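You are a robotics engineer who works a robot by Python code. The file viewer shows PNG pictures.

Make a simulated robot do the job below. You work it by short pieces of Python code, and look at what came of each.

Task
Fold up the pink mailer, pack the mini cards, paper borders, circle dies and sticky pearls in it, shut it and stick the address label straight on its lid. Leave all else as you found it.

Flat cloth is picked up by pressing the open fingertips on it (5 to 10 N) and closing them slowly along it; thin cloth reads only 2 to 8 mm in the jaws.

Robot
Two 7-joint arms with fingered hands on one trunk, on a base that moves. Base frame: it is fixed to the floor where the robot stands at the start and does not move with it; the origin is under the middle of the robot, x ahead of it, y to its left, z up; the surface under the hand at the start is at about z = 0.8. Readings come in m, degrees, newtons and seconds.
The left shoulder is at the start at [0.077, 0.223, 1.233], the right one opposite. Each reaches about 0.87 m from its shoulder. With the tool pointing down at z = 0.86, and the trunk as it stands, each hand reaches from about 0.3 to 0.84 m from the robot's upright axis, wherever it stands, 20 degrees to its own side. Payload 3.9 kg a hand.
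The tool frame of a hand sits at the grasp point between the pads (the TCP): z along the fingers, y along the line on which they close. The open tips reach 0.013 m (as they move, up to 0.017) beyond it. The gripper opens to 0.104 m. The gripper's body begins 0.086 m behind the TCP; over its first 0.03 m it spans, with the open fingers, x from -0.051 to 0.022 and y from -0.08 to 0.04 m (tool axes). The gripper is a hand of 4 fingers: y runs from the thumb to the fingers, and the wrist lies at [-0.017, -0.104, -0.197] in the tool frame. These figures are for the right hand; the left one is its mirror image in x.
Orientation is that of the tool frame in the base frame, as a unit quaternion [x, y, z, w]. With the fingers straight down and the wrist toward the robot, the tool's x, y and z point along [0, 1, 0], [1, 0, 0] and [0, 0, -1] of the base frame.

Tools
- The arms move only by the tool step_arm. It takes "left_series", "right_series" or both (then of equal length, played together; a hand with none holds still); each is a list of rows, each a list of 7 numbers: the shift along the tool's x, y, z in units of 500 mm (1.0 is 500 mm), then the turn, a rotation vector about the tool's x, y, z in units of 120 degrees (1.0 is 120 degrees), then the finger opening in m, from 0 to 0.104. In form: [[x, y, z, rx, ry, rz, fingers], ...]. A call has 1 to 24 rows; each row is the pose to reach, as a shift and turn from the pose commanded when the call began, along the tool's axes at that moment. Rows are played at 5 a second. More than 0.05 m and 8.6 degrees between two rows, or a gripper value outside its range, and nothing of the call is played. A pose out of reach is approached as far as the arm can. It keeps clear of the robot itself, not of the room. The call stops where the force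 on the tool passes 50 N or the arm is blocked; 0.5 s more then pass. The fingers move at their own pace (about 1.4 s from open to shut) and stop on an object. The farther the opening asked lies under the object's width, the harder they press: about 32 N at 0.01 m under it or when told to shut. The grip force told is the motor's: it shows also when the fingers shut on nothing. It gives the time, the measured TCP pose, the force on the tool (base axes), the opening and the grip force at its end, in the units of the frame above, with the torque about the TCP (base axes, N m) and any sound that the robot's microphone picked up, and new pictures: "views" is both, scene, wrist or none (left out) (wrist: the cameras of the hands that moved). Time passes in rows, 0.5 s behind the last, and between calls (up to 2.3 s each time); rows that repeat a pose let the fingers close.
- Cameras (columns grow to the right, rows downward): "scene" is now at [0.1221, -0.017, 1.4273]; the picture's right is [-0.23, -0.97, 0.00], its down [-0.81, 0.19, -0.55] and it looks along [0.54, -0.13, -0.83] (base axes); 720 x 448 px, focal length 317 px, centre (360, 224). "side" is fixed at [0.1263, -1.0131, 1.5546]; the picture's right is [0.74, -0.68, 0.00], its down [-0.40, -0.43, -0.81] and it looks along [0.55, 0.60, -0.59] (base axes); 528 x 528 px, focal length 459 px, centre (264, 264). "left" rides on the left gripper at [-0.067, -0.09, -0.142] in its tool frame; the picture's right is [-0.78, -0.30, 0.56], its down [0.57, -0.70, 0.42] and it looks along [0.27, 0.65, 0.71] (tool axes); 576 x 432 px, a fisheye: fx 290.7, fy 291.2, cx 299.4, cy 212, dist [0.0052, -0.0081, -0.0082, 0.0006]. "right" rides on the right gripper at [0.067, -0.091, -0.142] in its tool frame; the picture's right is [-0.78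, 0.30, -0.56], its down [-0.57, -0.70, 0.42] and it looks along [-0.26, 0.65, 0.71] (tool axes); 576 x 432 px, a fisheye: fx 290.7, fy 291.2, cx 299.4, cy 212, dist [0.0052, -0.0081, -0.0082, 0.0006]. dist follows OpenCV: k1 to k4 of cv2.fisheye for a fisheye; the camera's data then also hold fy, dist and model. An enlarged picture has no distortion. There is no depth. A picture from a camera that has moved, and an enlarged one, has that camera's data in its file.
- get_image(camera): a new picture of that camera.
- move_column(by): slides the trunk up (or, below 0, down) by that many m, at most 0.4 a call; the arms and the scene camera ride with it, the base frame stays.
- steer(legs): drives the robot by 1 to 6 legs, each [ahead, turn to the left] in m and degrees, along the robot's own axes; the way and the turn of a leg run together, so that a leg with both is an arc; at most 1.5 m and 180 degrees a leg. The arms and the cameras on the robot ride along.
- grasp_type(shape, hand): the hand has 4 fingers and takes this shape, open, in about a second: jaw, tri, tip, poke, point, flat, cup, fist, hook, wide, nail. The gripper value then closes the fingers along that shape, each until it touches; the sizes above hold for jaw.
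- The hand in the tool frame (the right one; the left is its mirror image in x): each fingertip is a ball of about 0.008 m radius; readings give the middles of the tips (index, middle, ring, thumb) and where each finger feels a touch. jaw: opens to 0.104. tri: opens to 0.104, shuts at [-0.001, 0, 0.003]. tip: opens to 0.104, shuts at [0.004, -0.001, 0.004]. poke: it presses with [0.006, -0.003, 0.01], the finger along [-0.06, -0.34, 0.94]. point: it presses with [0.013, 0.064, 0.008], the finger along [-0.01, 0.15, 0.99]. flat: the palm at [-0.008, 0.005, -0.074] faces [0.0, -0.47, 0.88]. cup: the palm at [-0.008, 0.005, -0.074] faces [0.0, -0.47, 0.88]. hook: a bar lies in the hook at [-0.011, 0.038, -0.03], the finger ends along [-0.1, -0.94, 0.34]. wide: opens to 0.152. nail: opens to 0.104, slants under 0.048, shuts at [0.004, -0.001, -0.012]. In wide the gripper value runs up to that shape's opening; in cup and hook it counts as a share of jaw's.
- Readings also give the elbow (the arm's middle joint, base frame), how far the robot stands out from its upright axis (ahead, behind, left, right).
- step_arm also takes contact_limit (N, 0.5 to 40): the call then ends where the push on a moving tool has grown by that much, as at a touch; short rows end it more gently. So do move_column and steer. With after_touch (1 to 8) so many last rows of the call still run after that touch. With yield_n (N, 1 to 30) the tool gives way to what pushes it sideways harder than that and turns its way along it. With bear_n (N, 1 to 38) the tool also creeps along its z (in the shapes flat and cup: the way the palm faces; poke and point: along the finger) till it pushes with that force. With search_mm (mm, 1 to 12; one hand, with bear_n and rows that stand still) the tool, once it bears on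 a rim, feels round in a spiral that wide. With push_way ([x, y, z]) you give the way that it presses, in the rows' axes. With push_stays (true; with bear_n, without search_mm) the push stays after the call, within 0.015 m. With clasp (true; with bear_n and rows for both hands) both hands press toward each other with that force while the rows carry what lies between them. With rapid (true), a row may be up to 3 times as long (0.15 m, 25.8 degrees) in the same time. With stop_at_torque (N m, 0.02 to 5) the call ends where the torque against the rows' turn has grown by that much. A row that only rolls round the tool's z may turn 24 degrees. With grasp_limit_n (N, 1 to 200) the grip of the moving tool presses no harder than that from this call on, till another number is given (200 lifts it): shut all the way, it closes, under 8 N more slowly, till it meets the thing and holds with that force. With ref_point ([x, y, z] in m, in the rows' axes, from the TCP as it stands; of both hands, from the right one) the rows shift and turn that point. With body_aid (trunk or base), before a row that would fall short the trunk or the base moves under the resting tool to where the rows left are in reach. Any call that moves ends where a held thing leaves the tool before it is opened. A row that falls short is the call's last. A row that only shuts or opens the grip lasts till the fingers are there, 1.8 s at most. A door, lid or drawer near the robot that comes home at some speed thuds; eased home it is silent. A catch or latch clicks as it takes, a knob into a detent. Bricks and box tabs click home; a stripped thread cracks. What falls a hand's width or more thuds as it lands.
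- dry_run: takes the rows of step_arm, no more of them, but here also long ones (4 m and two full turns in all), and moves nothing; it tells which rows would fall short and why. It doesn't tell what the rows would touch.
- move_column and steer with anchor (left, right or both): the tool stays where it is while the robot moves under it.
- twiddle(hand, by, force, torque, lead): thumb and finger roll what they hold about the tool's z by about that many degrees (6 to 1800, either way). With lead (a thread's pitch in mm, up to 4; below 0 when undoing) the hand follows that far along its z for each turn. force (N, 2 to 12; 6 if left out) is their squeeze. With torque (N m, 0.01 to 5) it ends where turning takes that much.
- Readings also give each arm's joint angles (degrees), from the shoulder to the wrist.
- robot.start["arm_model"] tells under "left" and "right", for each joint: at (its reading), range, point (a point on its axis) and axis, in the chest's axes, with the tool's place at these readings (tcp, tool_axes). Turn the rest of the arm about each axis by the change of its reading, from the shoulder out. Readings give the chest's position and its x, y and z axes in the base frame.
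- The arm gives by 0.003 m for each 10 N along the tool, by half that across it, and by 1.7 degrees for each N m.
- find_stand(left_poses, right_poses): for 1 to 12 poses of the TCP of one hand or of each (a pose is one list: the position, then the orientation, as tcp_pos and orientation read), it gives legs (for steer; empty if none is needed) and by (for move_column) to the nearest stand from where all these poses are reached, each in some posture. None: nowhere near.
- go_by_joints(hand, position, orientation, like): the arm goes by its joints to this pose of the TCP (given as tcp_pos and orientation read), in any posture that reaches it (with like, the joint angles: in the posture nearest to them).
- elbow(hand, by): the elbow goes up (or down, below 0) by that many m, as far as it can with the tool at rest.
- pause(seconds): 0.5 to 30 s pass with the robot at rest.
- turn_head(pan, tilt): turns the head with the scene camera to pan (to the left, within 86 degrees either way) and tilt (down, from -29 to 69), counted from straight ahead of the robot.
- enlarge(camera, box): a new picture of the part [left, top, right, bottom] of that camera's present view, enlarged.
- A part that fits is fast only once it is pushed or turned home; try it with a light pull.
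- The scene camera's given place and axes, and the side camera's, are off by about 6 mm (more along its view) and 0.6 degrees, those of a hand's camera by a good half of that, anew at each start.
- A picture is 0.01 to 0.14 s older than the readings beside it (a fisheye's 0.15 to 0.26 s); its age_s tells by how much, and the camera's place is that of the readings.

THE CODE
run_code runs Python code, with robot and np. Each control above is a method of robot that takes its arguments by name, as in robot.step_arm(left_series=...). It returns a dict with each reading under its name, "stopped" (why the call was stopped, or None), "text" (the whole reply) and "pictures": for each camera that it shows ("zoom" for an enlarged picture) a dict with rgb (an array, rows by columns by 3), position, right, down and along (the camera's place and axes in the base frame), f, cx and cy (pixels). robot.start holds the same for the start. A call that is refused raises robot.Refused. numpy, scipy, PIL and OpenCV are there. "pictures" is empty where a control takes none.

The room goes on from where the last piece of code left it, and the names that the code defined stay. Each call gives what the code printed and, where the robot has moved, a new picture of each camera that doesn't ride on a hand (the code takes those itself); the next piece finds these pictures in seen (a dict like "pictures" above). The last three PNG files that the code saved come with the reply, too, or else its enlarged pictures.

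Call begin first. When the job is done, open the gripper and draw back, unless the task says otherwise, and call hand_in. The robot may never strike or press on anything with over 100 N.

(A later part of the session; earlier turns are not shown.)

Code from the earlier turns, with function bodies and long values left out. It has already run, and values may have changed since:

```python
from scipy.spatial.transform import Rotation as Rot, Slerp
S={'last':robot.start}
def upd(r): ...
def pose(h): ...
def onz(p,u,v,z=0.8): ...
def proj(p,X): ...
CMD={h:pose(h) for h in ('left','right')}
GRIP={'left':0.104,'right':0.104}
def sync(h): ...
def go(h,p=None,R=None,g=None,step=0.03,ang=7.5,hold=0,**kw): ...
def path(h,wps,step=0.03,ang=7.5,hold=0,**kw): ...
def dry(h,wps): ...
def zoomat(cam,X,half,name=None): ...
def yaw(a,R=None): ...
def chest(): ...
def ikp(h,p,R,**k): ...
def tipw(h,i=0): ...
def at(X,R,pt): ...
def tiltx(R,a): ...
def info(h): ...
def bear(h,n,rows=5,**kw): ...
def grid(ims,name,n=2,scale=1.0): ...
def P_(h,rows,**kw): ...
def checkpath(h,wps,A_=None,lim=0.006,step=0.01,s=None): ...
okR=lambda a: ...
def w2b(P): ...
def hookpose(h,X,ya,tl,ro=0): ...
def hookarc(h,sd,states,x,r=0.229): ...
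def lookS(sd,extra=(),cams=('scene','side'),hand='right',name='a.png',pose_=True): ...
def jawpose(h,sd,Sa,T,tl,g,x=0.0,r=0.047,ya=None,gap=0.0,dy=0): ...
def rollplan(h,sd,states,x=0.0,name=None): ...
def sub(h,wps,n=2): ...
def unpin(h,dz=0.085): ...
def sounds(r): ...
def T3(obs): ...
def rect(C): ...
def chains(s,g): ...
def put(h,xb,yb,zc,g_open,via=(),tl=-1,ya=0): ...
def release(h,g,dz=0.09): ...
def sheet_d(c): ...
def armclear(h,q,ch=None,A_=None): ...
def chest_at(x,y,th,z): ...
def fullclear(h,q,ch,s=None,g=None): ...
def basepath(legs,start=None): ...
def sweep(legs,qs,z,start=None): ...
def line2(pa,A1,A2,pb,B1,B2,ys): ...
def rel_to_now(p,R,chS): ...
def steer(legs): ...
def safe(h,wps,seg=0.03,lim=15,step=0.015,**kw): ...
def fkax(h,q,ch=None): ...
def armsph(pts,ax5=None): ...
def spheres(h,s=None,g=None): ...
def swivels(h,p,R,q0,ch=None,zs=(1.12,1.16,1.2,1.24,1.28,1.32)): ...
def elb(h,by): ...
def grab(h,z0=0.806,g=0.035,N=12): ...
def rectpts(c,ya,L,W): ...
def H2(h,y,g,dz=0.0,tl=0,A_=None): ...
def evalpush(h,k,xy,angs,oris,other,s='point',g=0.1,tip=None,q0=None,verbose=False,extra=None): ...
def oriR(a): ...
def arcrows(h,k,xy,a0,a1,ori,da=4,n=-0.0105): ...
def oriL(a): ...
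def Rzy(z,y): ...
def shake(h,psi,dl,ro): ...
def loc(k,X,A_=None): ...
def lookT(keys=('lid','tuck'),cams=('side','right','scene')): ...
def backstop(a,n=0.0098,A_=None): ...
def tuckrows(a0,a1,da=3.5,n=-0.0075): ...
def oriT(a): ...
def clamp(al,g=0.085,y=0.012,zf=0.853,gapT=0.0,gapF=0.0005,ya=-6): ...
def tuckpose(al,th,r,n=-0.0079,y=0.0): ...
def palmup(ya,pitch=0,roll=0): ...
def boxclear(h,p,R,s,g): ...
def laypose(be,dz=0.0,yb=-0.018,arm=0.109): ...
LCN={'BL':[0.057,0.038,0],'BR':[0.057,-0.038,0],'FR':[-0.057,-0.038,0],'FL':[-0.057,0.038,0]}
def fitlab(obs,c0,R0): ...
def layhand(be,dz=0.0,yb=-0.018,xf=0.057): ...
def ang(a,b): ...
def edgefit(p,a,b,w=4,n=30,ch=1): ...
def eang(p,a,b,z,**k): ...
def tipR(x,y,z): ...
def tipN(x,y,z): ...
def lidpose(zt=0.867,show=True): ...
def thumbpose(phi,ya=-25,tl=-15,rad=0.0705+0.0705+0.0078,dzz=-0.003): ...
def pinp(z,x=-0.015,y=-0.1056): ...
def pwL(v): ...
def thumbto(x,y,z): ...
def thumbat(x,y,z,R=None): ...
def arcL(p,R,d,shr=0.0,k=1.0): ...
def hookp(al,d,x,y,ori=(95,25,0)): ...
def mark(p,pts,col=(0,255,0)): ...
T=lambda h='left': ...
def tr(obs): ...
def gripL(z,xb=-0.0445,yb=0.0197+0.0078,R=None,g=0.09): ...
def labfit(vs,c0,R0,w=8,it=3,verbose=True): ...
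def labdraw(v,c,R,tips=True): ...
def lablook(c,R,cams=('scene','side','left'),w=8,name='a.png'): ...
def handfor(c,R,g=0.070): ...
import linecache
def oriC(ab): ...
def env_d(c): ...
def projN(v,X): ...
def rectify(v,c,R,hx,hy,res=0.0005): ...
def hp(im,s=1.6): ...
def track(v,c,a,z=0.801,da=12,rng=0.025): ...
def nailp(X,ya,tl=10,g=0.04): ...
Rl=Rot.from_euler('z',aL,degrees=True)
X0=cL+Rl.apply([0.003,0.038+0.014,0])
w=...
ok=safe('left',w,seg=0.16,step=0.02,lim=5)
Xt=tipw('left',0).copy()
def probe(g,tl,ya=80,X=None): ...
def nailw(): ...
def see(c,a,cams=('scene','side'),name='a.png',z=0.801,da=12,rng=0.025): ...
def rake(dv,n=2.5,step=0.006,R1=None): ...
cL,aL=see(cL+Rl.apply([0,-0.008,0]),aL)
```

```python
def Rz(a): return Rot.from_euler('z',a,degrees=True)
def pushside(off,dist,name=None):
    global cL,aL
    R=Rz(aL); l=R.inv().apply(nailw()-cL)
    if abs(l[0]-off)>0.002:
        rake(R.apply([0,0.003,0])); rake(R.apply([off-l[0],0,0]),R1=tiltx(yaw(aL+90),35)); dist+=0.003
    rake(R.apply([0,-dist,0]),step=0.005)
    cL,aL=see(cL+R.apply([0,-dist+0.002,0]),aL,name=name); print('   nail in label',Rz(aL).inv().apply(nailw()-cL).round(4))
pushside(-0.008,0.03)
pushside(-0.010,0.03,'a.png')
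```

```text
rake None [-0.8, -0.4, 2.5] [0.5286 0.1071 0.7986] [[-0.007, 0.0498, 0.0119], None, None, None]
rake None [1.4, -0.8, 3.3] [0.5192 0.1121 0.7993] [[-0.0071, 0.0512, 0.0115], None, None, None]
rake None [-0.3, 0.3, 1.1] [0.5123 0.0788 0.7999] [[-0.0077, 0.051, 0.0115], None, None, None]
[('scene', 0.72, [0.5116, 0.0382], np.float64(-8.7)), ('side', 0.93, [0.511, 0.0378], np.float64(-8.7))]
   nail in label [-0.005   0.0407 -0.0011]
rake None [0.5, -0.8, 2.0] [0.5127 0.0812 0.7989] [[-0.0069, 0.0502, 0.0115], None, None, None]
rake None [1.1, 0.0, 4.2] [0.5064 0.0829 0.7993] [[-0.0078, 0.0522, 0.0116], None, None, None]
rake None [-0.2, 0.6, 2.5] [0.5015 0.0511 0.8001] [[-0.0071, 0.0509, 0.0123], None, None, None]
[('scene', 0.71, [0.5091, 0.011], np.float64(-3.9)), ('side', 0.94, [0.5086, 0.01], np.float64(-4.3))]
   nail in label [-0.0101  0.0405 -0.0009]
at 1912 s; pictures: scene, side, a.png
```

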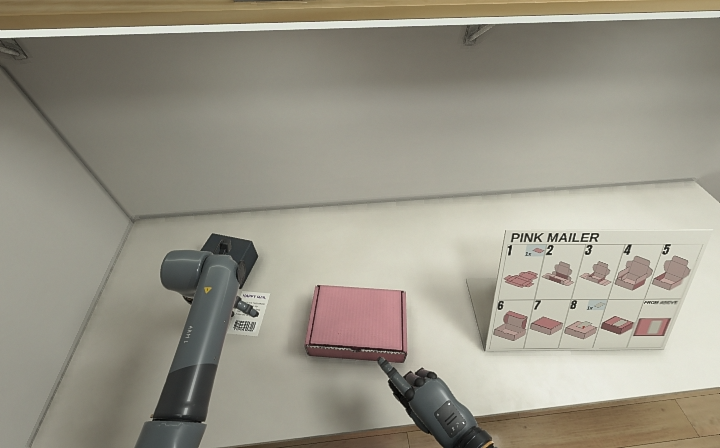

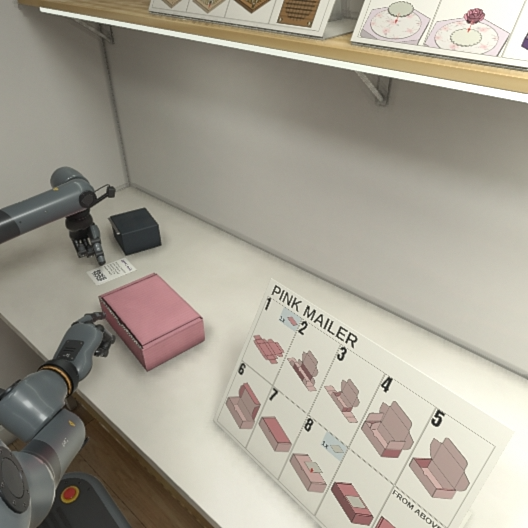

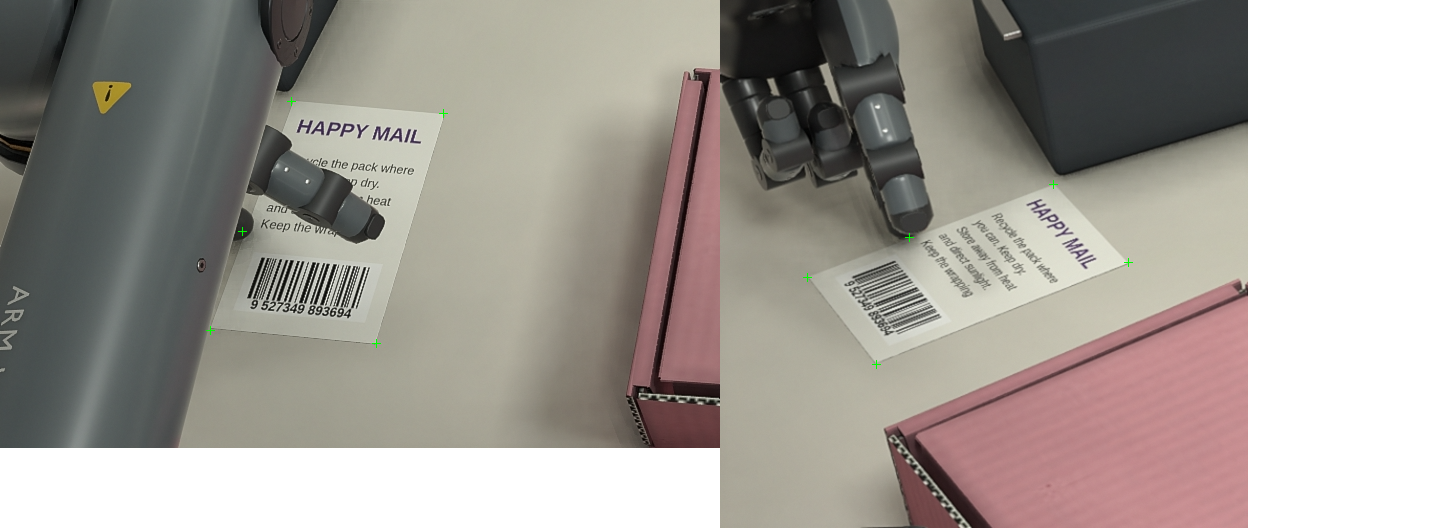

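```python
pushside(-0.010,0.042,'a.png')
NE=np.array([-0.0107,0.0456+0.0058,0.0042+0.0082])
def nailp(X,ya,tl=35,g=0.08):
    R=tiltx(yaw(ya),tl); return (at(X,R,NE),R,g)
X1=cL+Rz(aL).apply([0.057+0.012,0,0])
Xn=nailw()
w=[nailp(Xn+[0,0.004,0.012],aL+90),nailp(Xn+[-0.01,0,0.06],aL+90),nailp(np.array([0.53,-0.03,0.88]),aL+45),nailp(X1+[-0.01,0,0.06],aL),nailp(X1+[0,0,0.01],aL)]
print(checkpath('left',w,lim=0.04,s='tip')); print(dry('left',w))
q=S['last']['left_joint angles']
for p,R,g in w+[nailp(np.array([0.45,-0.04,0.801]),4),nailp(np.array([0.33,-0.04,0.801]),6)]:
    q=ikp('left',p,R,q0=q); print('      ',{k:v for k,v in fullclear('left',q,chest(),'tip',0.08).items() if v[0]<90})
```

```text
rake None [0.9, 0.3, 1.1] [0.4997 0.0083 0.7992] [[-0.0066, 0.0512, 0.012], None, None, None]
[('scene', 0.67, [0.5091, -0.0312], np.float64(2.1)), ('side', 0.94, [0.5086, -0.0318], np.float64(1.7))]
   nail in label [-0.0077  0.0403 -0.0018]
{'table': (3.8, 'itip'), 'disp': (15.7, 'r0')}
every row is in reach
left fingertips at the last pose, as now bent (base frame): [[0.577, -0.03, 0.821], [0.565, -0.008, 0.89], [0.566, 0.011, 0.899], [0.5, -0.021, 0.876]]
left q [ -1.  24. -21. 103.  20. -93. 115.] err 0.000 0.0 margin 22 elbow [0.13  0.073 1.083] wrist [0.472 0.004 1.072]
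       {'table': (12, 'itip'), 'box': (83, 'ttip'), 'disp': (58, 'i0')}
left q [ -1.  33. -24. 113.  28. -98. 123.] err 0.000 0.0 margin 17 elbow [0.131 0.111 1.103] wrist [ 0.462 -0.     1.12 ]
       {'table': (60, 'itip'), 'disp': (74, 'i1')}
left q [ 17.  51. -41. 112.  47. -88.  93.] err 0.000 0.0 margin 27 elbow [0.21  0.171 1.173] wrist [ 0.505 -0.017  1.141]
       {'table': (81, 'itip'), 'disp': (68, 'i1')}
left q [ 41.  59. -66.  99.  63. -69.  51.] err 0.000 0.0 margin 45 elbow [0.282 0.177 1.244] wrist [ 0.559 -0.002  1.122]
       {'table': (62, 'itip'), 'disp': (39, 'r1')}
left q [ 42.  53. -72.  89.  63. -63.  49.] err 0.000 0.0 margin 52 elbow [0.297 0.157 1.229] wrist [ 0.569 -0.002  1.072]
       {'table': (12, 'itip'), 'disp': (16, 'r0')}
left q [ 25.  64. -69. 113.  46. -64.  64.] err 0.000 0.0 margin 31 elbow [0.216 0.203 1.224] wrist [ 0.44  -0.013  1.062]
       {'table': (2, 'itip'), 'disp': (89, 'r0')}
left q [  2.  70. -63. 129.  28. -64.  73.] err 0.000 0.0 margin 15 elbow [0.127 0.226 1.229] wrist [ 0.319 -0.013  1.062]
       {'lwall': (89, 'fore0.0'), 'table': (2, 'itip')}
at 1915 s; pictures: scene, side, a.png
```

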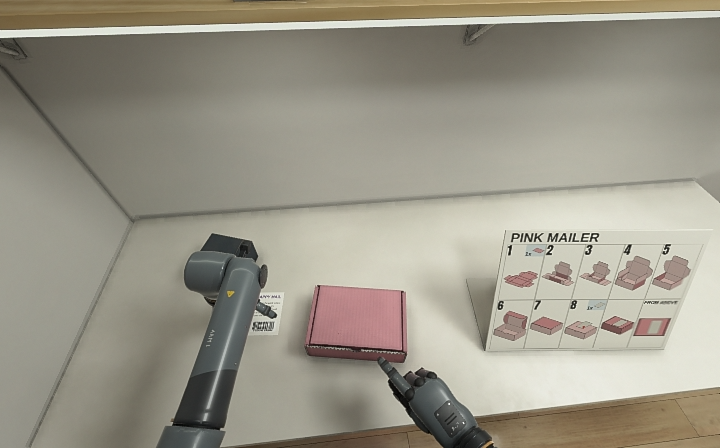

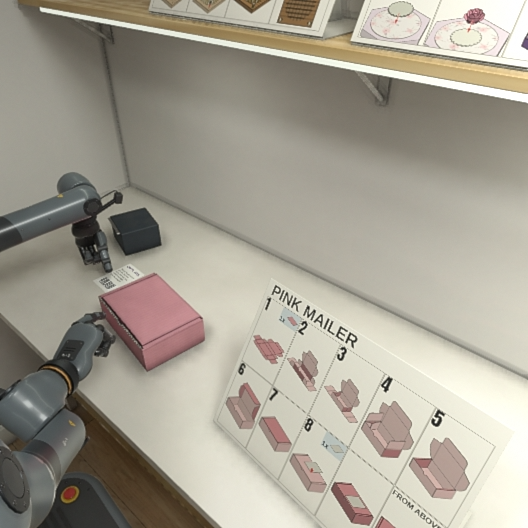

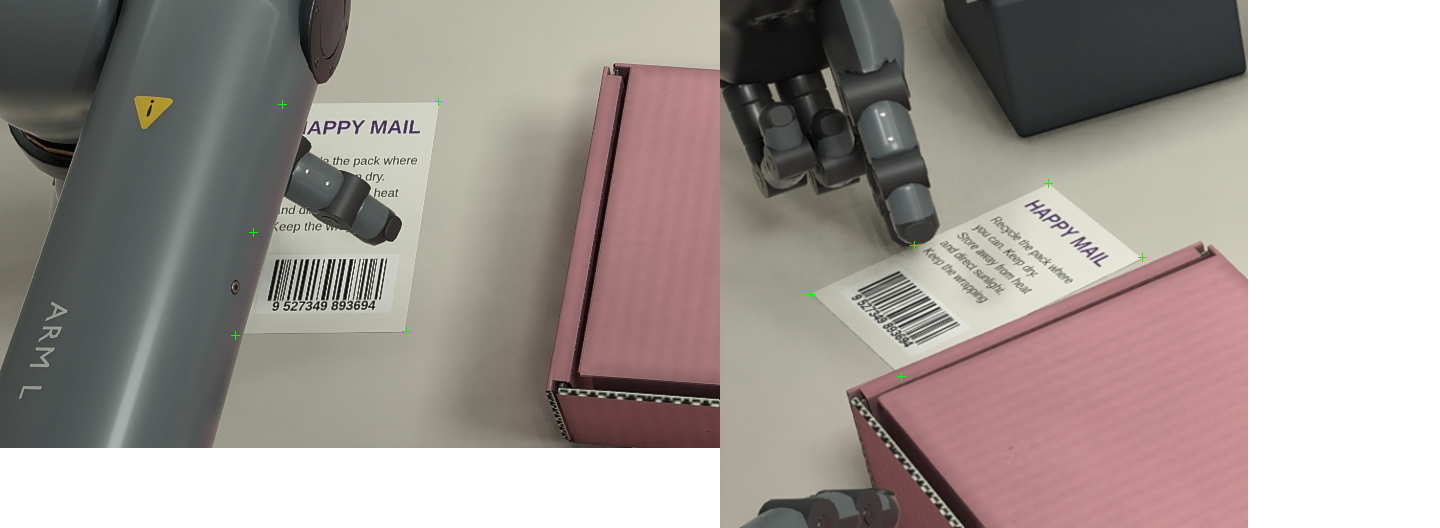

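```python
sync('left')
ok=safe('left',w,seg=0.12,step=0.015,lim=3)
if ok:
    r=path('left',[nailp(X1+[0,0,-0.007],aL)],step=0.002,contact_limit=2,quiet=True); print(r['stopped'],r.get('left_touch'),Rz(aL).inv().apply(nailw()-cL).round(4))
def pushback(off,dist,name=None,cams=('scene','side','left')):
    global cL,aL
    R=Rz(aL); l=R.inv().apply(nailw()-cL)
    if abs(l[1]-off)>0.002:
        rake(R.apply([0.003,0,0])); rake(R.apply([0,off-l[1],0]),R1=tiltx(yaw(aL),35)); l[0]+=0.003
    rake(R.apply([0.0595-l[0]-dist,0,0]),step=0.006)
    cL,aL=see(cL+R.apply([-dist,0,0]),aL,cams=cams,name=name); print('   nail in label',Rz(aL).inv().apply(nailw()-cL).round(4))
if ok and r['stopped']:
    r=bear('left',2.5,rows=3,push_way=[float(x) for x in CMD['left'][1].inv().apply([0,0,-1])],quiet=True)
    pushback(0.0,0.035,'a.png')
```

```text
[ 0.481 -0.027  0.901] [  -3.   11.  -12.  110.    9. -105.  101.] [0.12 0.02 1.06] {'disp': (65, 'i1')}
[ 0.492 -0.042  0.913] [   3.   20.  -18.  108.   19. -104.   83.] [0.15 0.05 1.08] {'disp': (44, 'i1')}
[ 0.508 -0.04   0.915] [  10.   26.  -22.  103.   27. -100.   60.] [0.19 0.08 1.1 ] {'disp': (50, 'i1')}
[ 0.529 -0.021  0.903] [ 17.  32. -27.  95.  36. -93.  35.] [0.22 0.1  1.12] {'disp': (38, 'r1')}
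[ 0.541 -0.02   0.85 ] [ 19.  30. -31.  84.  35. -85.  30.] [0.23 0.09 1.11] {'disp': (15, 'r0')}
stopped in row 9 (left hand): the force on the tool changed by as much as was asked; the commanded pose now lies on the row's line, as far along as the tool got [[-0.0062, 0.0512, 0.0116], None, None, None] [ 0.0684 -0.0001 -0.0015]
rake None [-0.3, -0.2, 1.5] [ 0.5341 -0.0312  0.8003] [[-0.0073, 0.0495, 0.0123], None, None, None]
[('scene', 0.84, [0.4752, -0.0308], np.float64(-0.7)), ('side', 0.93, [0.4747, -0.0308], np.float64(-0.7)), ('left', 0.81, [0.4752, -0.0293], np.float64(-0.7))]
   nail in label [ 0.0594  0.0004 -0.0007]
at 1930 s; pictures: scene, side, a.png
```

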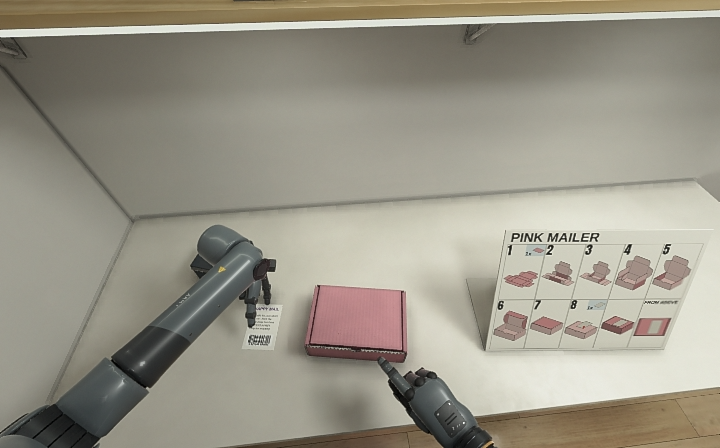

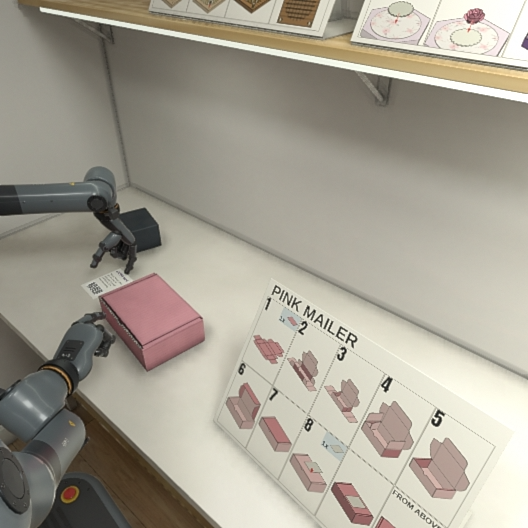

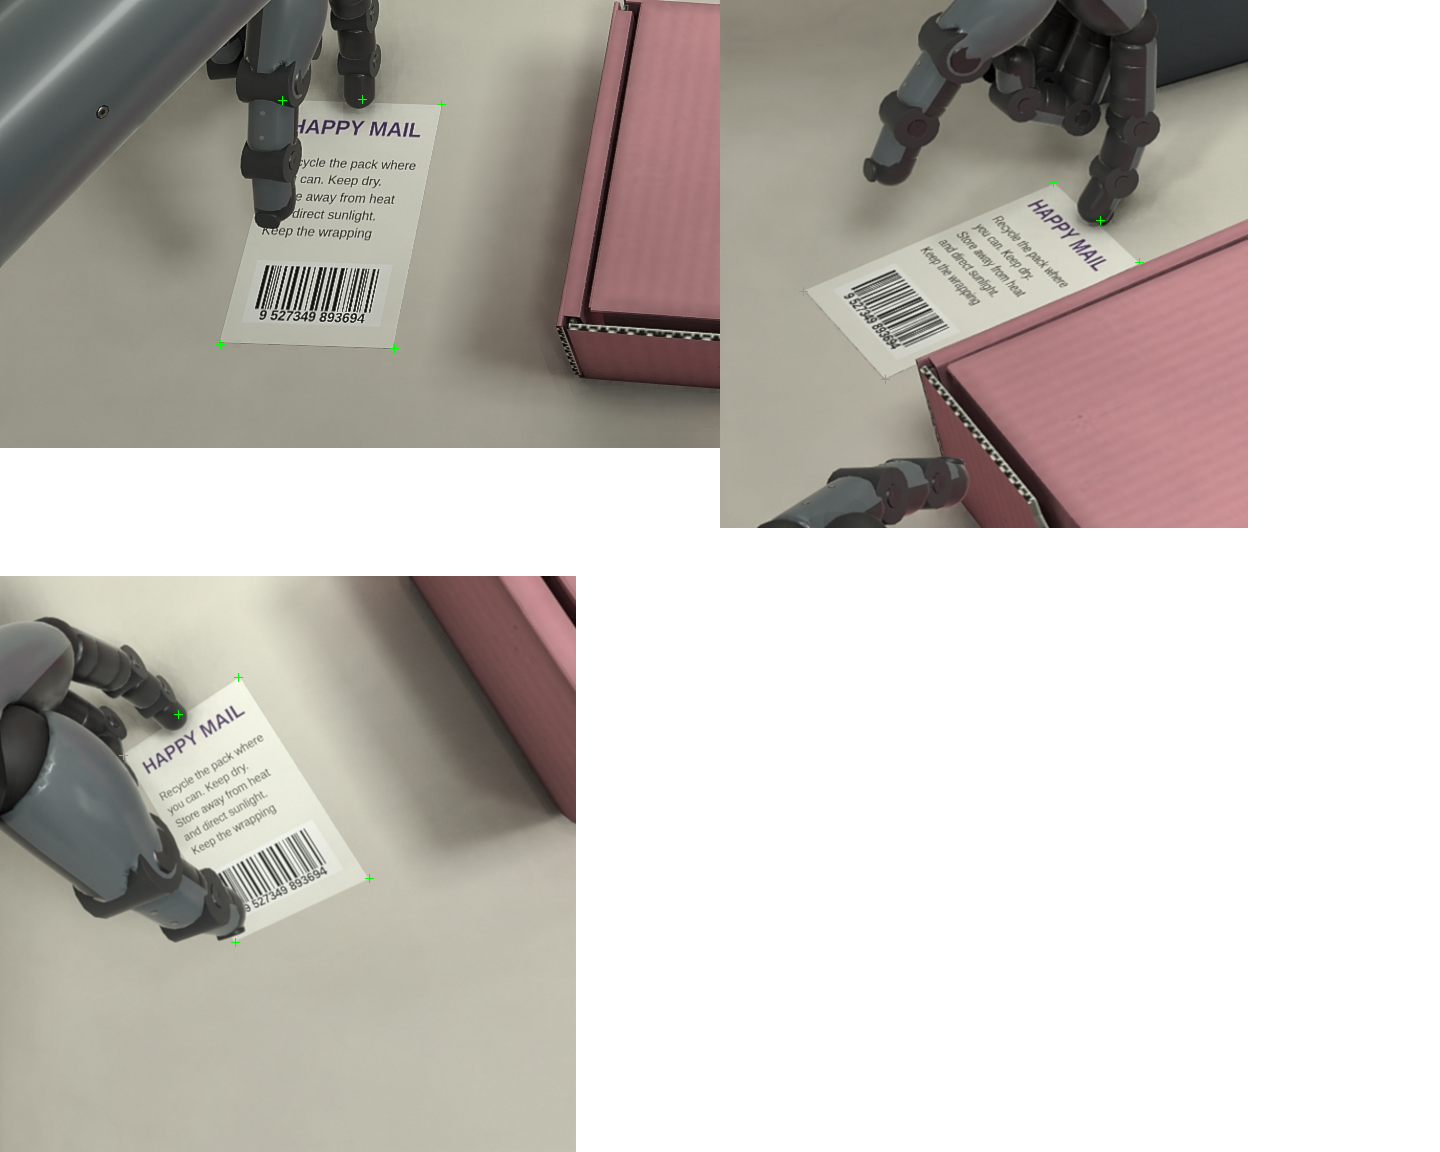

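```python
pushback(0.011,0.04)
pushback(0.005+0.0012*np.clip(6.3-aL,-6,6),0.04)
sync('left'); p,R=CMD['left']; r=go('left',p+np.array([0.004,0,0.02]),step=0.006,quiet=True)
r=upd(robot.steer(legs=[[-0.31,0.0]],anchor='left')); sync('left'); sync('right'); print(r['stopped'],r['robot x, y, heading'],r['chest position'],r['left_elbow'],r['left_joint angles'],nailw())
cL,aL=see(cL,aL,cams=('scene','side','left'))
```

```text
rake None [-2.0, 0.2, 2.7] [ 0.5355 -0.0328  0.7995] [[-0.0065, 0.0501, 0.0122], None, None, None]
rake None [0.8, -1.1, 3.7] [ 0.5406 -0.0224  0.7991] [[-0.0065, 0.054, 0.0118], None, None, None]
rake None [0.3, -0.5, 2.4] [ 0.4951 -0.0209  0.8008] [[-0.0074, 0.0523, 0.012], None, None, None]
[('scene', 0.97, [0.4367, -0.0313], np.float64(2.1)), ('side', 0.94, [0.4362, -0.0318], np.float64(1.7)), ('left', 0.91, [0.4352, -0.0303], np.float64(1.7))]
   nail in label [ 0.0587  0.0083 -0.0002]
rake None [0.6, 0.2, 1.7] [ 0.4571 -0.022   0.7989] [[-0.0073, 0.0518, 0.012], None, None, None]
[('scene', 0.97, [0.3983, -0.0336], np.float64(3.3)), ('side', 0.94, [0.3983, -0.0336], np.float64(3.3)), ('left', 0.95, [0.3977, -0.0322], np.float64(3.3))]
   nail in label [ 0.0593  0.0083 -0.0021]
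None [-0.1697, -0.266, 0.6] [-0.1671, -0.2621, 1.35] [0.1075, 0.0384, 1.1589] [38.3, 23.5, -32.4, 55.0, 39.4, -78.7, 18.8] [ 0.4602 -0.0235  0.8182]
[('scene', 0.98, [0.3978, -0.0337], np.float64(3.7)), ('side', 0.95, [0.3973, -0.0337], np.float64(3.3)), ('left', 0.97, [0.3977, -0.0317], np.float64(3.7))]
at 1941 s; pictures: scene, side, a.png
```

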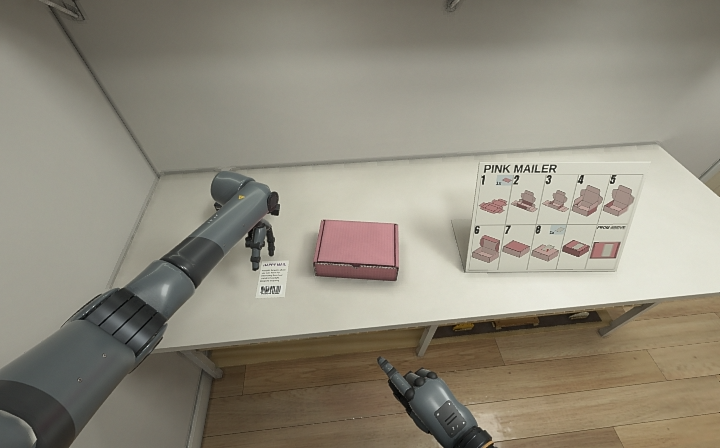

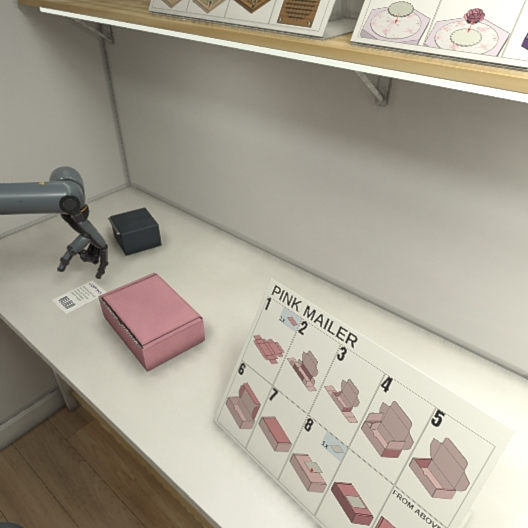

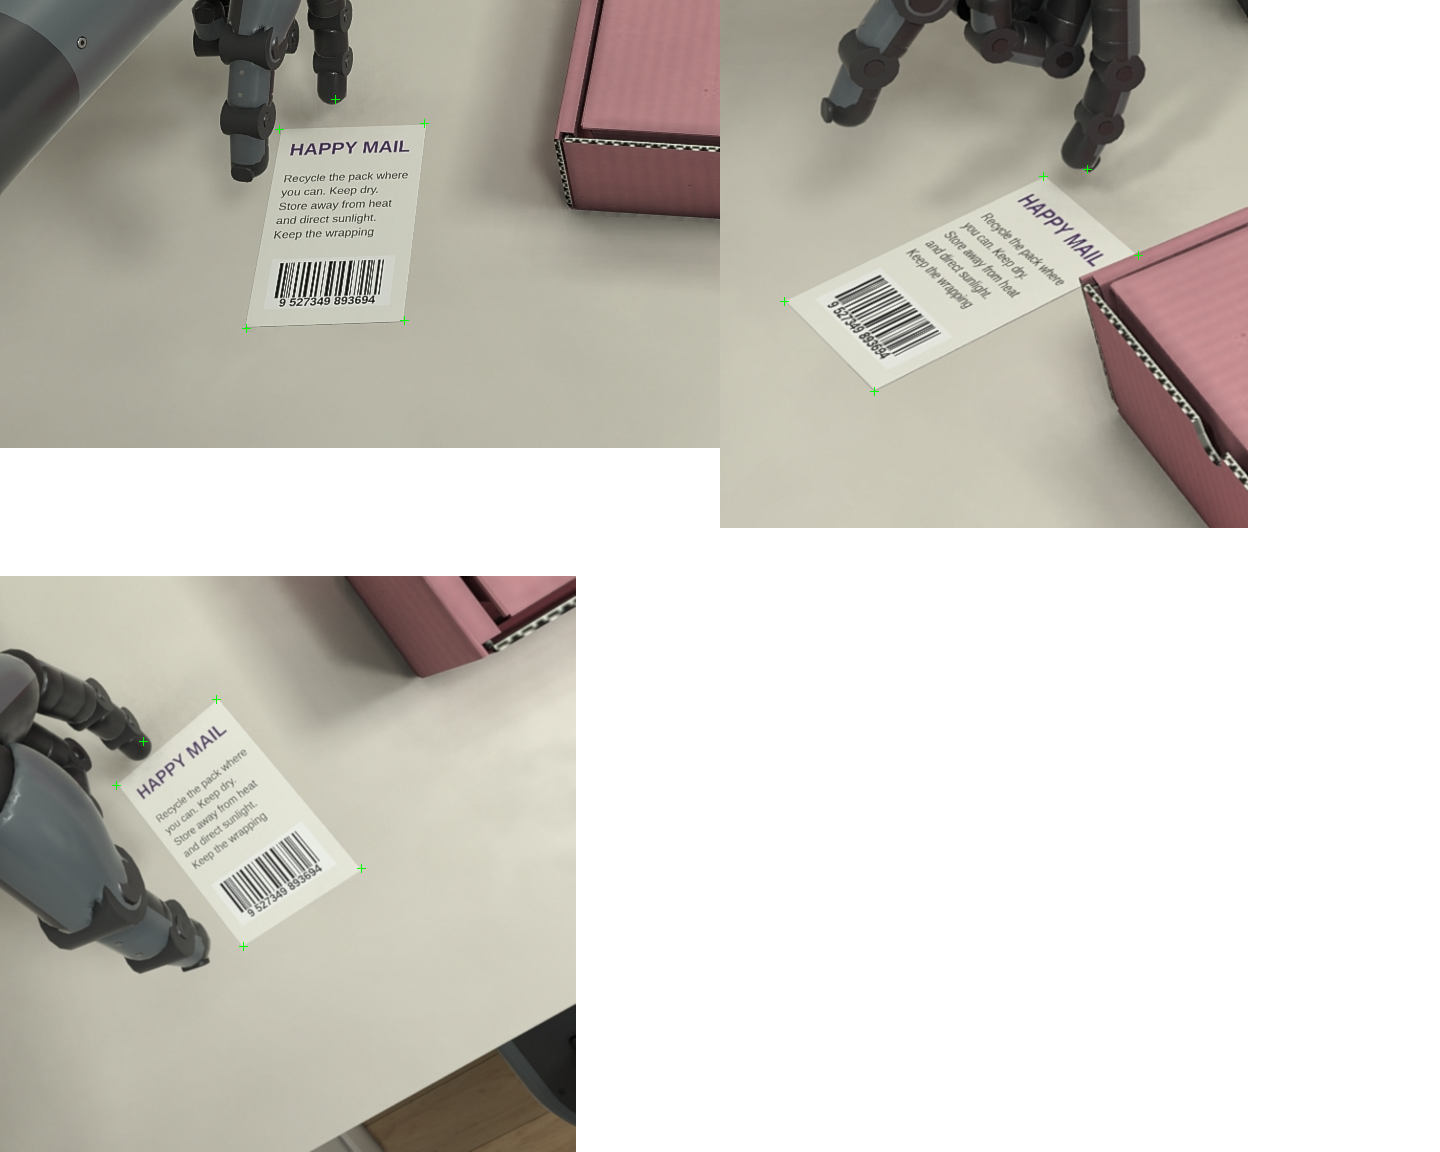

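```python
def tedge(cam,half):
    v=zoomat(cam,np.array([0.249,-0.04,0.8]),half)
    a,b=edgefit(v,proj(v,[0.243-0.11*0.02,0.02,0.8]),proj(v,[0.243+0.11*0.10,-0.10,0.8]),w=14,ch=1)
    a,b=onz(v,*a,0.8),onz(v,*b,0.8); k=(a[0]-b[0])/(a[1]-b[1]); print(cam,'x at y=-0.04: %.4f slope %.3f'%(a[0]+k*(-0.04-a[1]),k)); return v,a,b
ims=[]
for cam,hf in (('scene',40),('side',45),('left',110)):
    v,a,b=tedge(cam,hf); ims.append(mark(v,[a,b]))
grid(ims,'b.png')
X1=cL+Rz(aL).apply([0.057+0.009,0.009,0])
r=path('left',[nailp(X1+[0,0,0.006],aL)],step=0.006,quiet=True)
r=path('left',[nailp(X1+[0,0,-0.007],aL)],step=0.002,contact_limit=2,quiet=True); print(r['stopped'],r.get('left_touch'),Rz(aL).inv().apply(nailw()-cL).round(4))
r=bear('left',2.5,rows=3,push_way=[float(x) for x in CMD['left'][1].inv().apply([0,0,-1])],quiet=True)
pushback(0.009,0.04)
pushback(0.005+0.0012*np.clip(6.3-aL,-6,6),0.04,'a.png')
```

```text
scene x at y=-0.04: 0.2471 slope -0.116
side x at y=-0.04: 0.2480 slope -0.111
left x at y=-0.04: 0.2371 slope -0.121
stopped in row 6 (left hand): the force on the tool changed by as much as was asked; the commanded pose now lies on the row's line, as far along as the tool got [[-0.0068, 0.0516, 0.012], None, None, None] [ 0.0677  0.0096 -0.0033]
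rake None [1.7, -0.5, 3.0] [ 0.4173 -0.0234  0.7981] [[-0.007, 0.052, 0.0128], None, None, None]
[('scene', 0.91, [0.3585, -0.0372], np.float64(5.3)), ('side', 0.95, [0.3585, -0.0372], np.float64(5.3)), ('left', 0.94, [0.3583, -0.0352], np.float64(5.7))]
   nail in label [ 0.0599  0.0083 -0.0029]
rake None [-0.5, 0.3, 3.3] [ 0.4187 -0.0227  0.7987] [[-0.0073, 0.05, 0.0128], None, None, None]
rake None [-1.1, 0.7, 4.6] [ 0.4196 -0.0245  0.8007] [[-0.0066, 0.0507, 0.0118], None, None, None]
rake None [-0.1, 0.1, 2.1] [ 0.3756 -0.0291  0.8001] [[-0.0072, 0.0506, 0.0124], None, None, None]
[('scene', 0.88, [0.3176, -0.0405], np.float64(5.7)), ('side', 0.96, [0.3176, -0.0405], np.float64(5.7)), ('left', 0.93, [0.3178, -0.038], np.float64(5.7))]
   nail in label [ 0.0588  0.0056 -0.0009]
at 1951 s; pictures: scene, side, b.png, a.png
```

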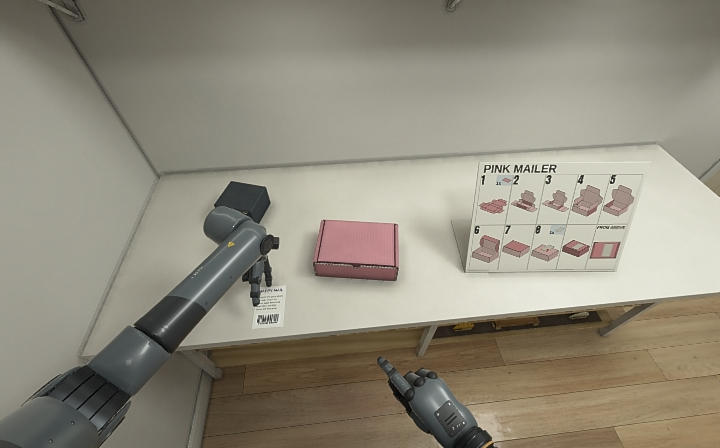

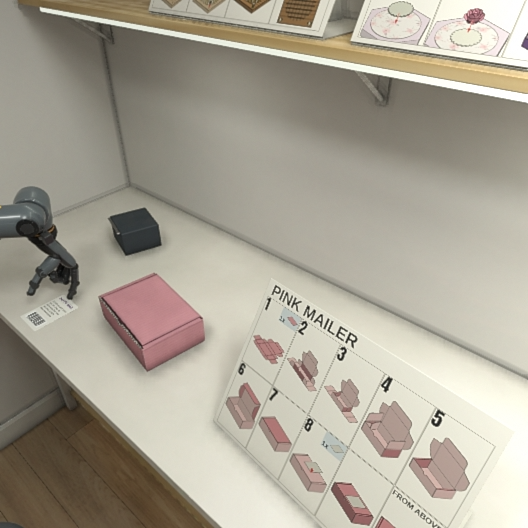

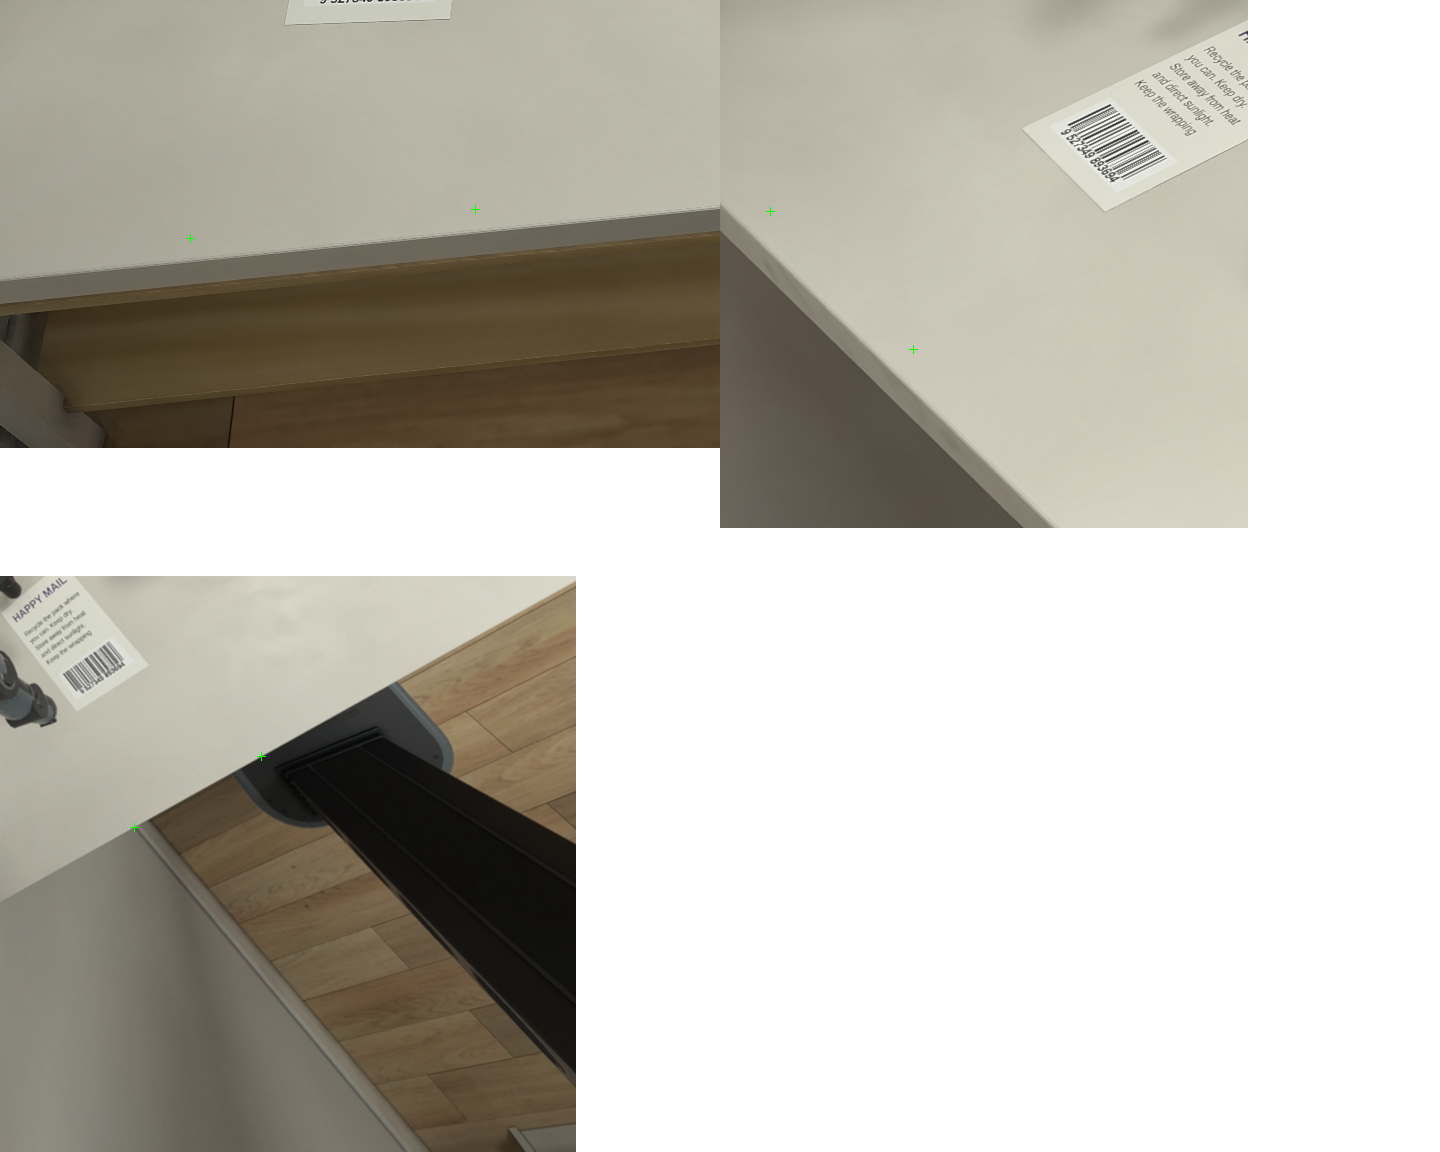

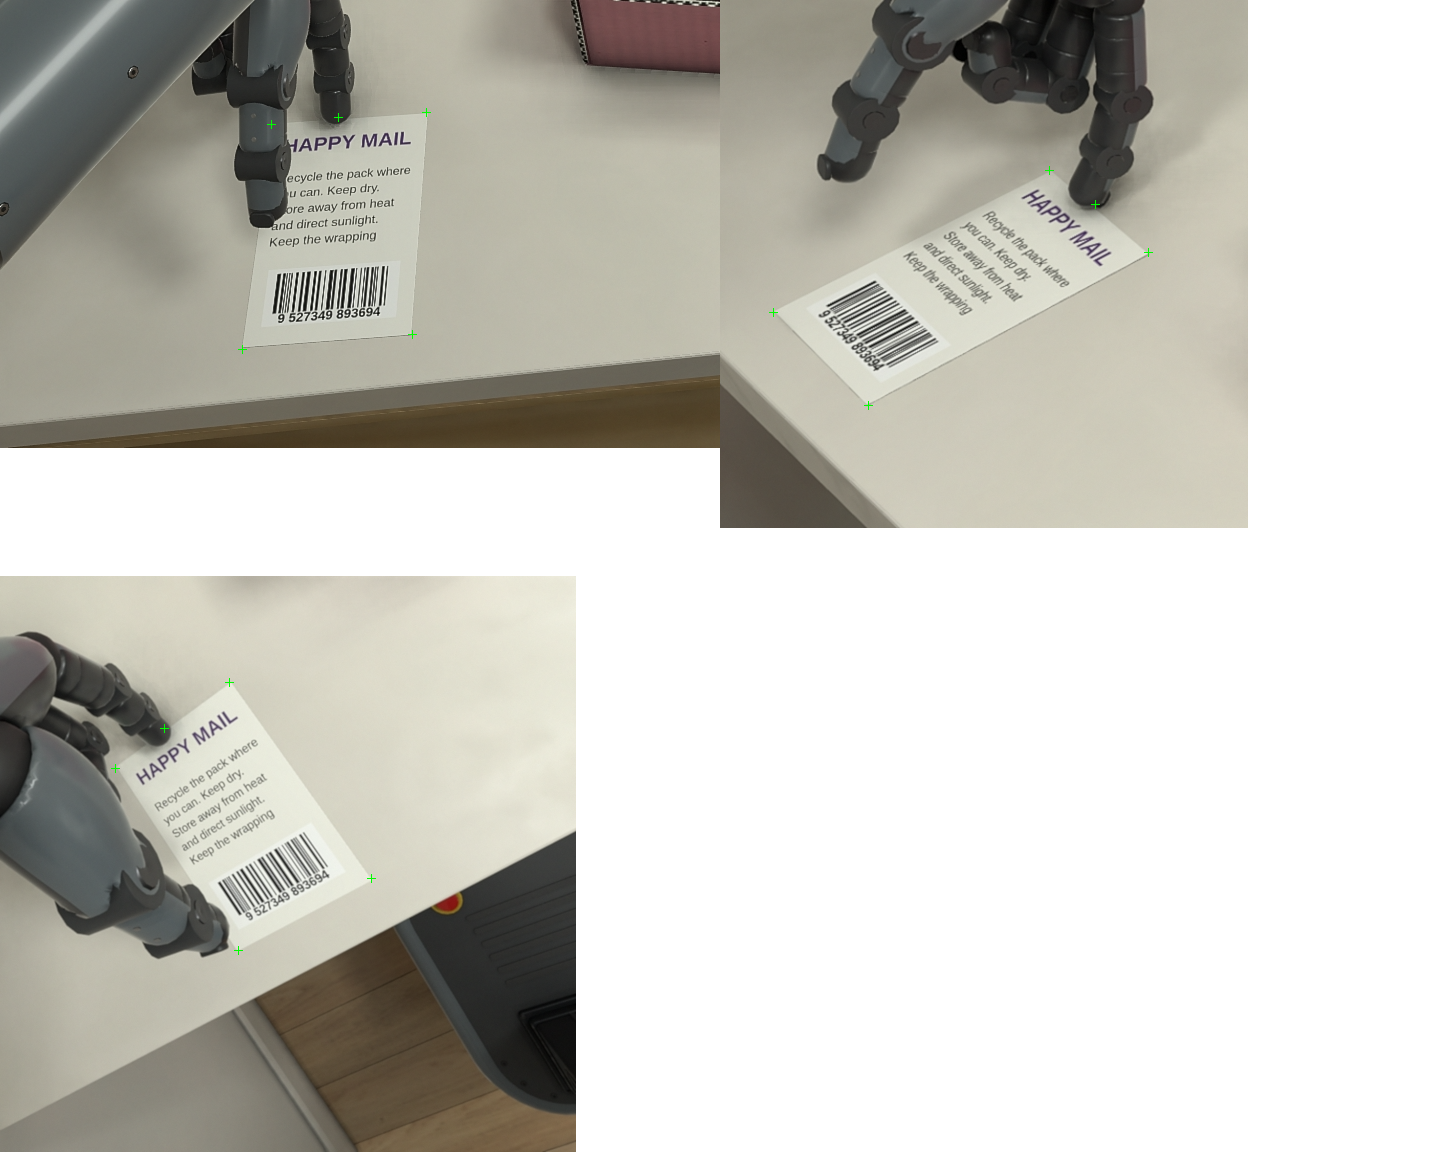

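```python
pushback(0.0056,0.03)
pushback(0.005,0.019,'a.png')
sync('left'); p,R=CMD['left']
r=rake(Rz(aL).apply([0.005,0,0]))
sync('left'); p,R=CMD['left']; r=go('left',p+np.array([0.004,0,0.05]),step=0.008,quiet=True)
n0=int(palmup.__code__.co_filename[4:]); print(n0)
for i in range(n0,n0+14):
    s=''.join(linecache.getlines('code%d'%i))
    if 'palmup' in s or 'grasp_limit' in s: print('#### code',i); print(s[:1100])
```

```text
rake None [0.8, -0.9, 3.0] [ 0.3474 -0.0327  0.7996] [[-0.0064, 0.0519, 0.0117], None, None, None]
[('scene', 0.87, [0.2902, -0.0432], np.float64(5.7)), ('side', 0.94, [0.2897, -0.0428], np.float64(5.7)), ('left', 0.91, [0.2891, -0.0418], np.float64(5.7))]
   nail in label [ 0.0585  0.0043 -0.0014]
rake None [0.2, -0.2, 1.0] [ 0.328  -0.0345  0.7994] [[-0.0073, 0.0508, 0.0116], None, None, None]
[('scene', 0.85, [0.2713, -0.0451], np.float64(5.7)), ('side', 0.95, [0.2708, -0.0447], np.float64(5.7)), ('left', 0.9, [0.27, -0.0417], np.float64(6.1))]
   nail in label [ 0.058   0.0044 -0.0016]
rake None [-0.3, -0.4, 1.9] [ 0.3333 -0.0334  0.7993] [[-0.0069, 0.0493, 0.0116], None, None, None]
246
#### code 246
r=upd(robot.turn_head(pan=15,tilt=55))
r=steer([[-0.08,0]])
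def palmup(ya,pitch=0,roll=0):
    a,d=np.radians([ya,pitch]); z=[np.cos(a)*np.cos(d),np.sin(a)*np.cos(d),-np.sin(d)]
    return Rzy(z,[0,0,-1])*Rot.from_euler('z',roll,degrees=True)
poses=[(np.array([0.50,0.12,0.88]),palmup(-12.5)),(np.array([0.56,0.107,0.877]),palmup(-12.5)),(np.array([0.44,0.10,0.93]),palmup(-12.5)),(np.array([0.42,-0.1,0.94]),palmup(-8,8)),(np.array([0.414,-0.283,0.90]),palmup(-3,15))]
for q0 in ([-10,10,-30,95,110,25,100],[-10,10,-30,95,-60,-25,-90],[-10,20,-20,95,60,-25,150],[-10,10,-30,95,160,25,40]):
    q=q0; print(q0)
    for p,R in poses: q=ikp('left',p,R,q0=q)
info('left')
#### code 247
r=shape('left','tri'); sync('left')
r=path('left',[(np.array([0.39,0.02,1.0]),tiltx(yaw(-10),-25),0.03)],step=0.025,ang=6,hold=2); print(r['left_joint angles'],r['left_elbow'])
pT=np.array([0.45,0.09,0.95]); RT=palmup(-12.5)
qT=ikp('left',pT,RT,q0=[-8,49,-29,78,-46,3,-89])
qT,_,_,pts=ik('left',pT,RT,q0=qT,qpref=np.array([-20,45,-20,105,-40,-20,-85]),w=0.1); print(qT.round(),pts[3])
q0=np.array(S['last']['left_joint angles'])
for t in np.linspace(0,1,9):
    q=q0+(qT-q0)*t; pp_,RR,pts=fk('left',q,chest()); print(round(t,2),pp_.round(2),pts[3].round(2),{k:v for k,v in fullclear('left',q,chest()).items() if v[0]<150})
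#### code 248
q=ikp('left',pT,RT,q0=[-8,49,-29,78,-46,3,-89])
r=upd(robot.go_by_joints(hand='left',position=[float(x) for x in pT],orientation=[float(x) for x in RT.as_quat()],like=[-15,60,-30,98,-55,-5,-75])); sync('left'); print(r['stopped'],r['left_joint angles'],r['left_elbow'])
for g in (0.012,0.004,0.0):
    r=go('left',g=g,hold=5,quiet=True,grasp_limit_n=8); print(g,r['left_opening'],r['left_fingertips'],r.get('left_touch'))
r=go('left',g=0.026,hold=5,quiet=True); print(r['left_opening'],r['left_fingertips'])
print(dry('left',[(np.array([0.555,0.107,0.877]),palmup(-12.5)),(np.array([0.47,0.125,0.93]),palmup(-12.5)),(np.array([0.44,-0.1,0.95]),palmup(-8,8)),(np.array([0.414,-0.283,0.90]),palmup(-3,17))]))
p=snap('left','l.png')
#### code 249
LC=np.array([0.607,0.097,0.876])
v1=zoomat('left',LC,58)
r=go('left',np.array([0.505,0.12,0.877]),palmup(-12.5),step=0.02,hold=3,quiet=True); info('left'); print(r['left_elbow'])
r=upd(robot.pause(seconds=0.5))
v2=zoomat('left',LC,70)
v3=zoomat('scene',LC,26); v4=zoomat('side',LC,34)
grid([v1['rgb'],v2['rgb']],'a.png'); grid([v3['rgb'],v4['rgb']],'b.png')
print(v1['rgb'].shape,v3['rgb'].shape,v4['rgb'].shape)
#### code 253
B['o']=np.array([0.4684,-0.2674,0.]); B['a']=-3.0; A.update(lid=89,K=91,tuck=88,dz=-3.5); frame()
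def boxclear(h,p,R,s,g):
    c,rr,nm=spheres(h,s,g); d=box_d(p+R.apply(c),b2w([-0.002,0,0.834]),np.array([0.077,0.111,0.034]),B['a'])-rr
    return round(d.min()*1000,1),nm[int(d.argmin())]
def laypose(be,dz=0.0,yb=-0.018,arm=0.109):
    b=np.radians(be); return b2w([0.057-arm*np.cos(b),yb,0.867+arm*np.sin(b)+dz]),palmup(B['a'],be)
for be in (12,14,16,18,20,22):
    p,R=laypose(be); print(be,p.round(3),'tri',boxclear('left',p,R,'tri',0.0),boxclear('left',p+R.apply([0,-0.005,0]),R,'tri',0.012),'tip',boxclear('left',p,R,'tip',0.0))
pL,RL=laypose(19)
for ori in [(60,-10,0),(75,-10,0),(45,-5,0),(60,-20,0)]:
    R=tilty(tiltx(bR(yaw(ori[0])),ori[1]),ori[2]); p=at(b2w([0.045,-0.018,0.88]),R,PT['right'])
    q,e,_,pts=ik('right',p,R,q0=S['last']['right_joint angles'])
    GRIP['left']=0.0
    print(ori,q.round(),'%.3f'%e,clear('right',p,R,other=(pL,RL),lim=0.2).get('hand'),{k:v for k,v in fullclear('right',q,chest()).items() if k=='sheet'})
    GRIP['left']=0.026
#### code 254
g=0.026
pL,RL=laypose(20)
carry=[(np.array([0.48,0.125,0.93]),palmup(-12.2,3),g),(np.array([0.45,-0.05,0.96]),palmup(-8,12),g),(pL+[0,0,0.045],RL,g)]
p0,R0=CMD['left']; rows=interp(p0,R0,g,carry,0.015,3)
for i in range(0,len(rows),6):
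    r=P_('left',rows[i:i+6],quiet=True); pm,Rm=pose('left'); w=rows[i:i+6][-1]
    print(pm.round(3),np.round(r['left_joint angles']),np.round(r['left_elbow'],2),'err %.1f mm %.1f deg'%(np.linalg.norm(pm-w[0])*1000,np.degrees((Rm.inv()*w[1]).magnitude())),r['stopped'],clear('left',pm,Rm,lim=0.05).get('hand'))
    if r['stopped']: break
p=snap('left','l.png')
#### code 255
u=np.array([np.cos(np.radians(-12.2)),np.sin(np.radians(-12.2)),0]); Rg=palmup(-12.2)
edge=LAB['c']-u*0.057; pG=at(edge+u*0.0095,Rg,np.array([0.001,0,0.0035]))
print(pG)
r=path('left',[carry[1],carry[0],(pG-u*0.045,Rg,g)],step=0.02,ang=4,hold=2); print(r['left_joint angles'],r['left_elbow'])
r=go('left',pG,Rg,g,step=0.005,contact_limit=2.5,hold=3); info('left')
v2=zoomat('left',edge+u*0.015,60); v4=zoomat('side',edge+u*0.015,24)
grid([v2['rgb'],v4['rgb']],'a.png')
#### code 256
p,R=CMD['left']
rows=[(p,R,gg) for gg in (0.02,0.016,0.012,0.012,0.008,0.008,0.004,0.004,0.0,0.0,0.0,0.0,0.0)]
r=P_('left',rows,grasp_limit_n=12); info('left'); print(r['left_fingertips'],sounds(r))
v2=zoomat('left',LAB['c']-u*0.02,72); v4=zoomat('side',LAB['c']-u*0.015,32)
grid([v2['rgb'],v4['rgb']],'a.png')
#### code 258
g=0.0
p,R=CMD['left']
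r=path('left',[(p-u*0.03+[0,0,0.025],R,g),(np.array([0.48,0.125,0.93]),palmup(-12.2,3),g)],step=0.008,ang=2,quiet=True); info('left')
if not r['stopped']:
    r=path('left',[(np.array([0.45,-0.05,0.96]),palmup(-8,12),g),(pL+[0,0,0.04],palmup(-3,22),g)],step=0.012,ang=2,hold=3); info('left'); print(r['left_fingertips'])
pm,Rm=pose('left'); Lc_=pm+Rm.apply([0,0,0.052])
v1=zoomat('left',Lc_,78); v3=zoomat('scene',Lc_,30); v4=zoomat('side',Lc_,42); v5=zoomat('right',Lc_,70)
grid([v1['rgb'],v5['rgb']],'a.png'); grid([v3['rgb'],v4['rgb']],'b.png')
at 1957 s; pictures: scene, side, a.png
```

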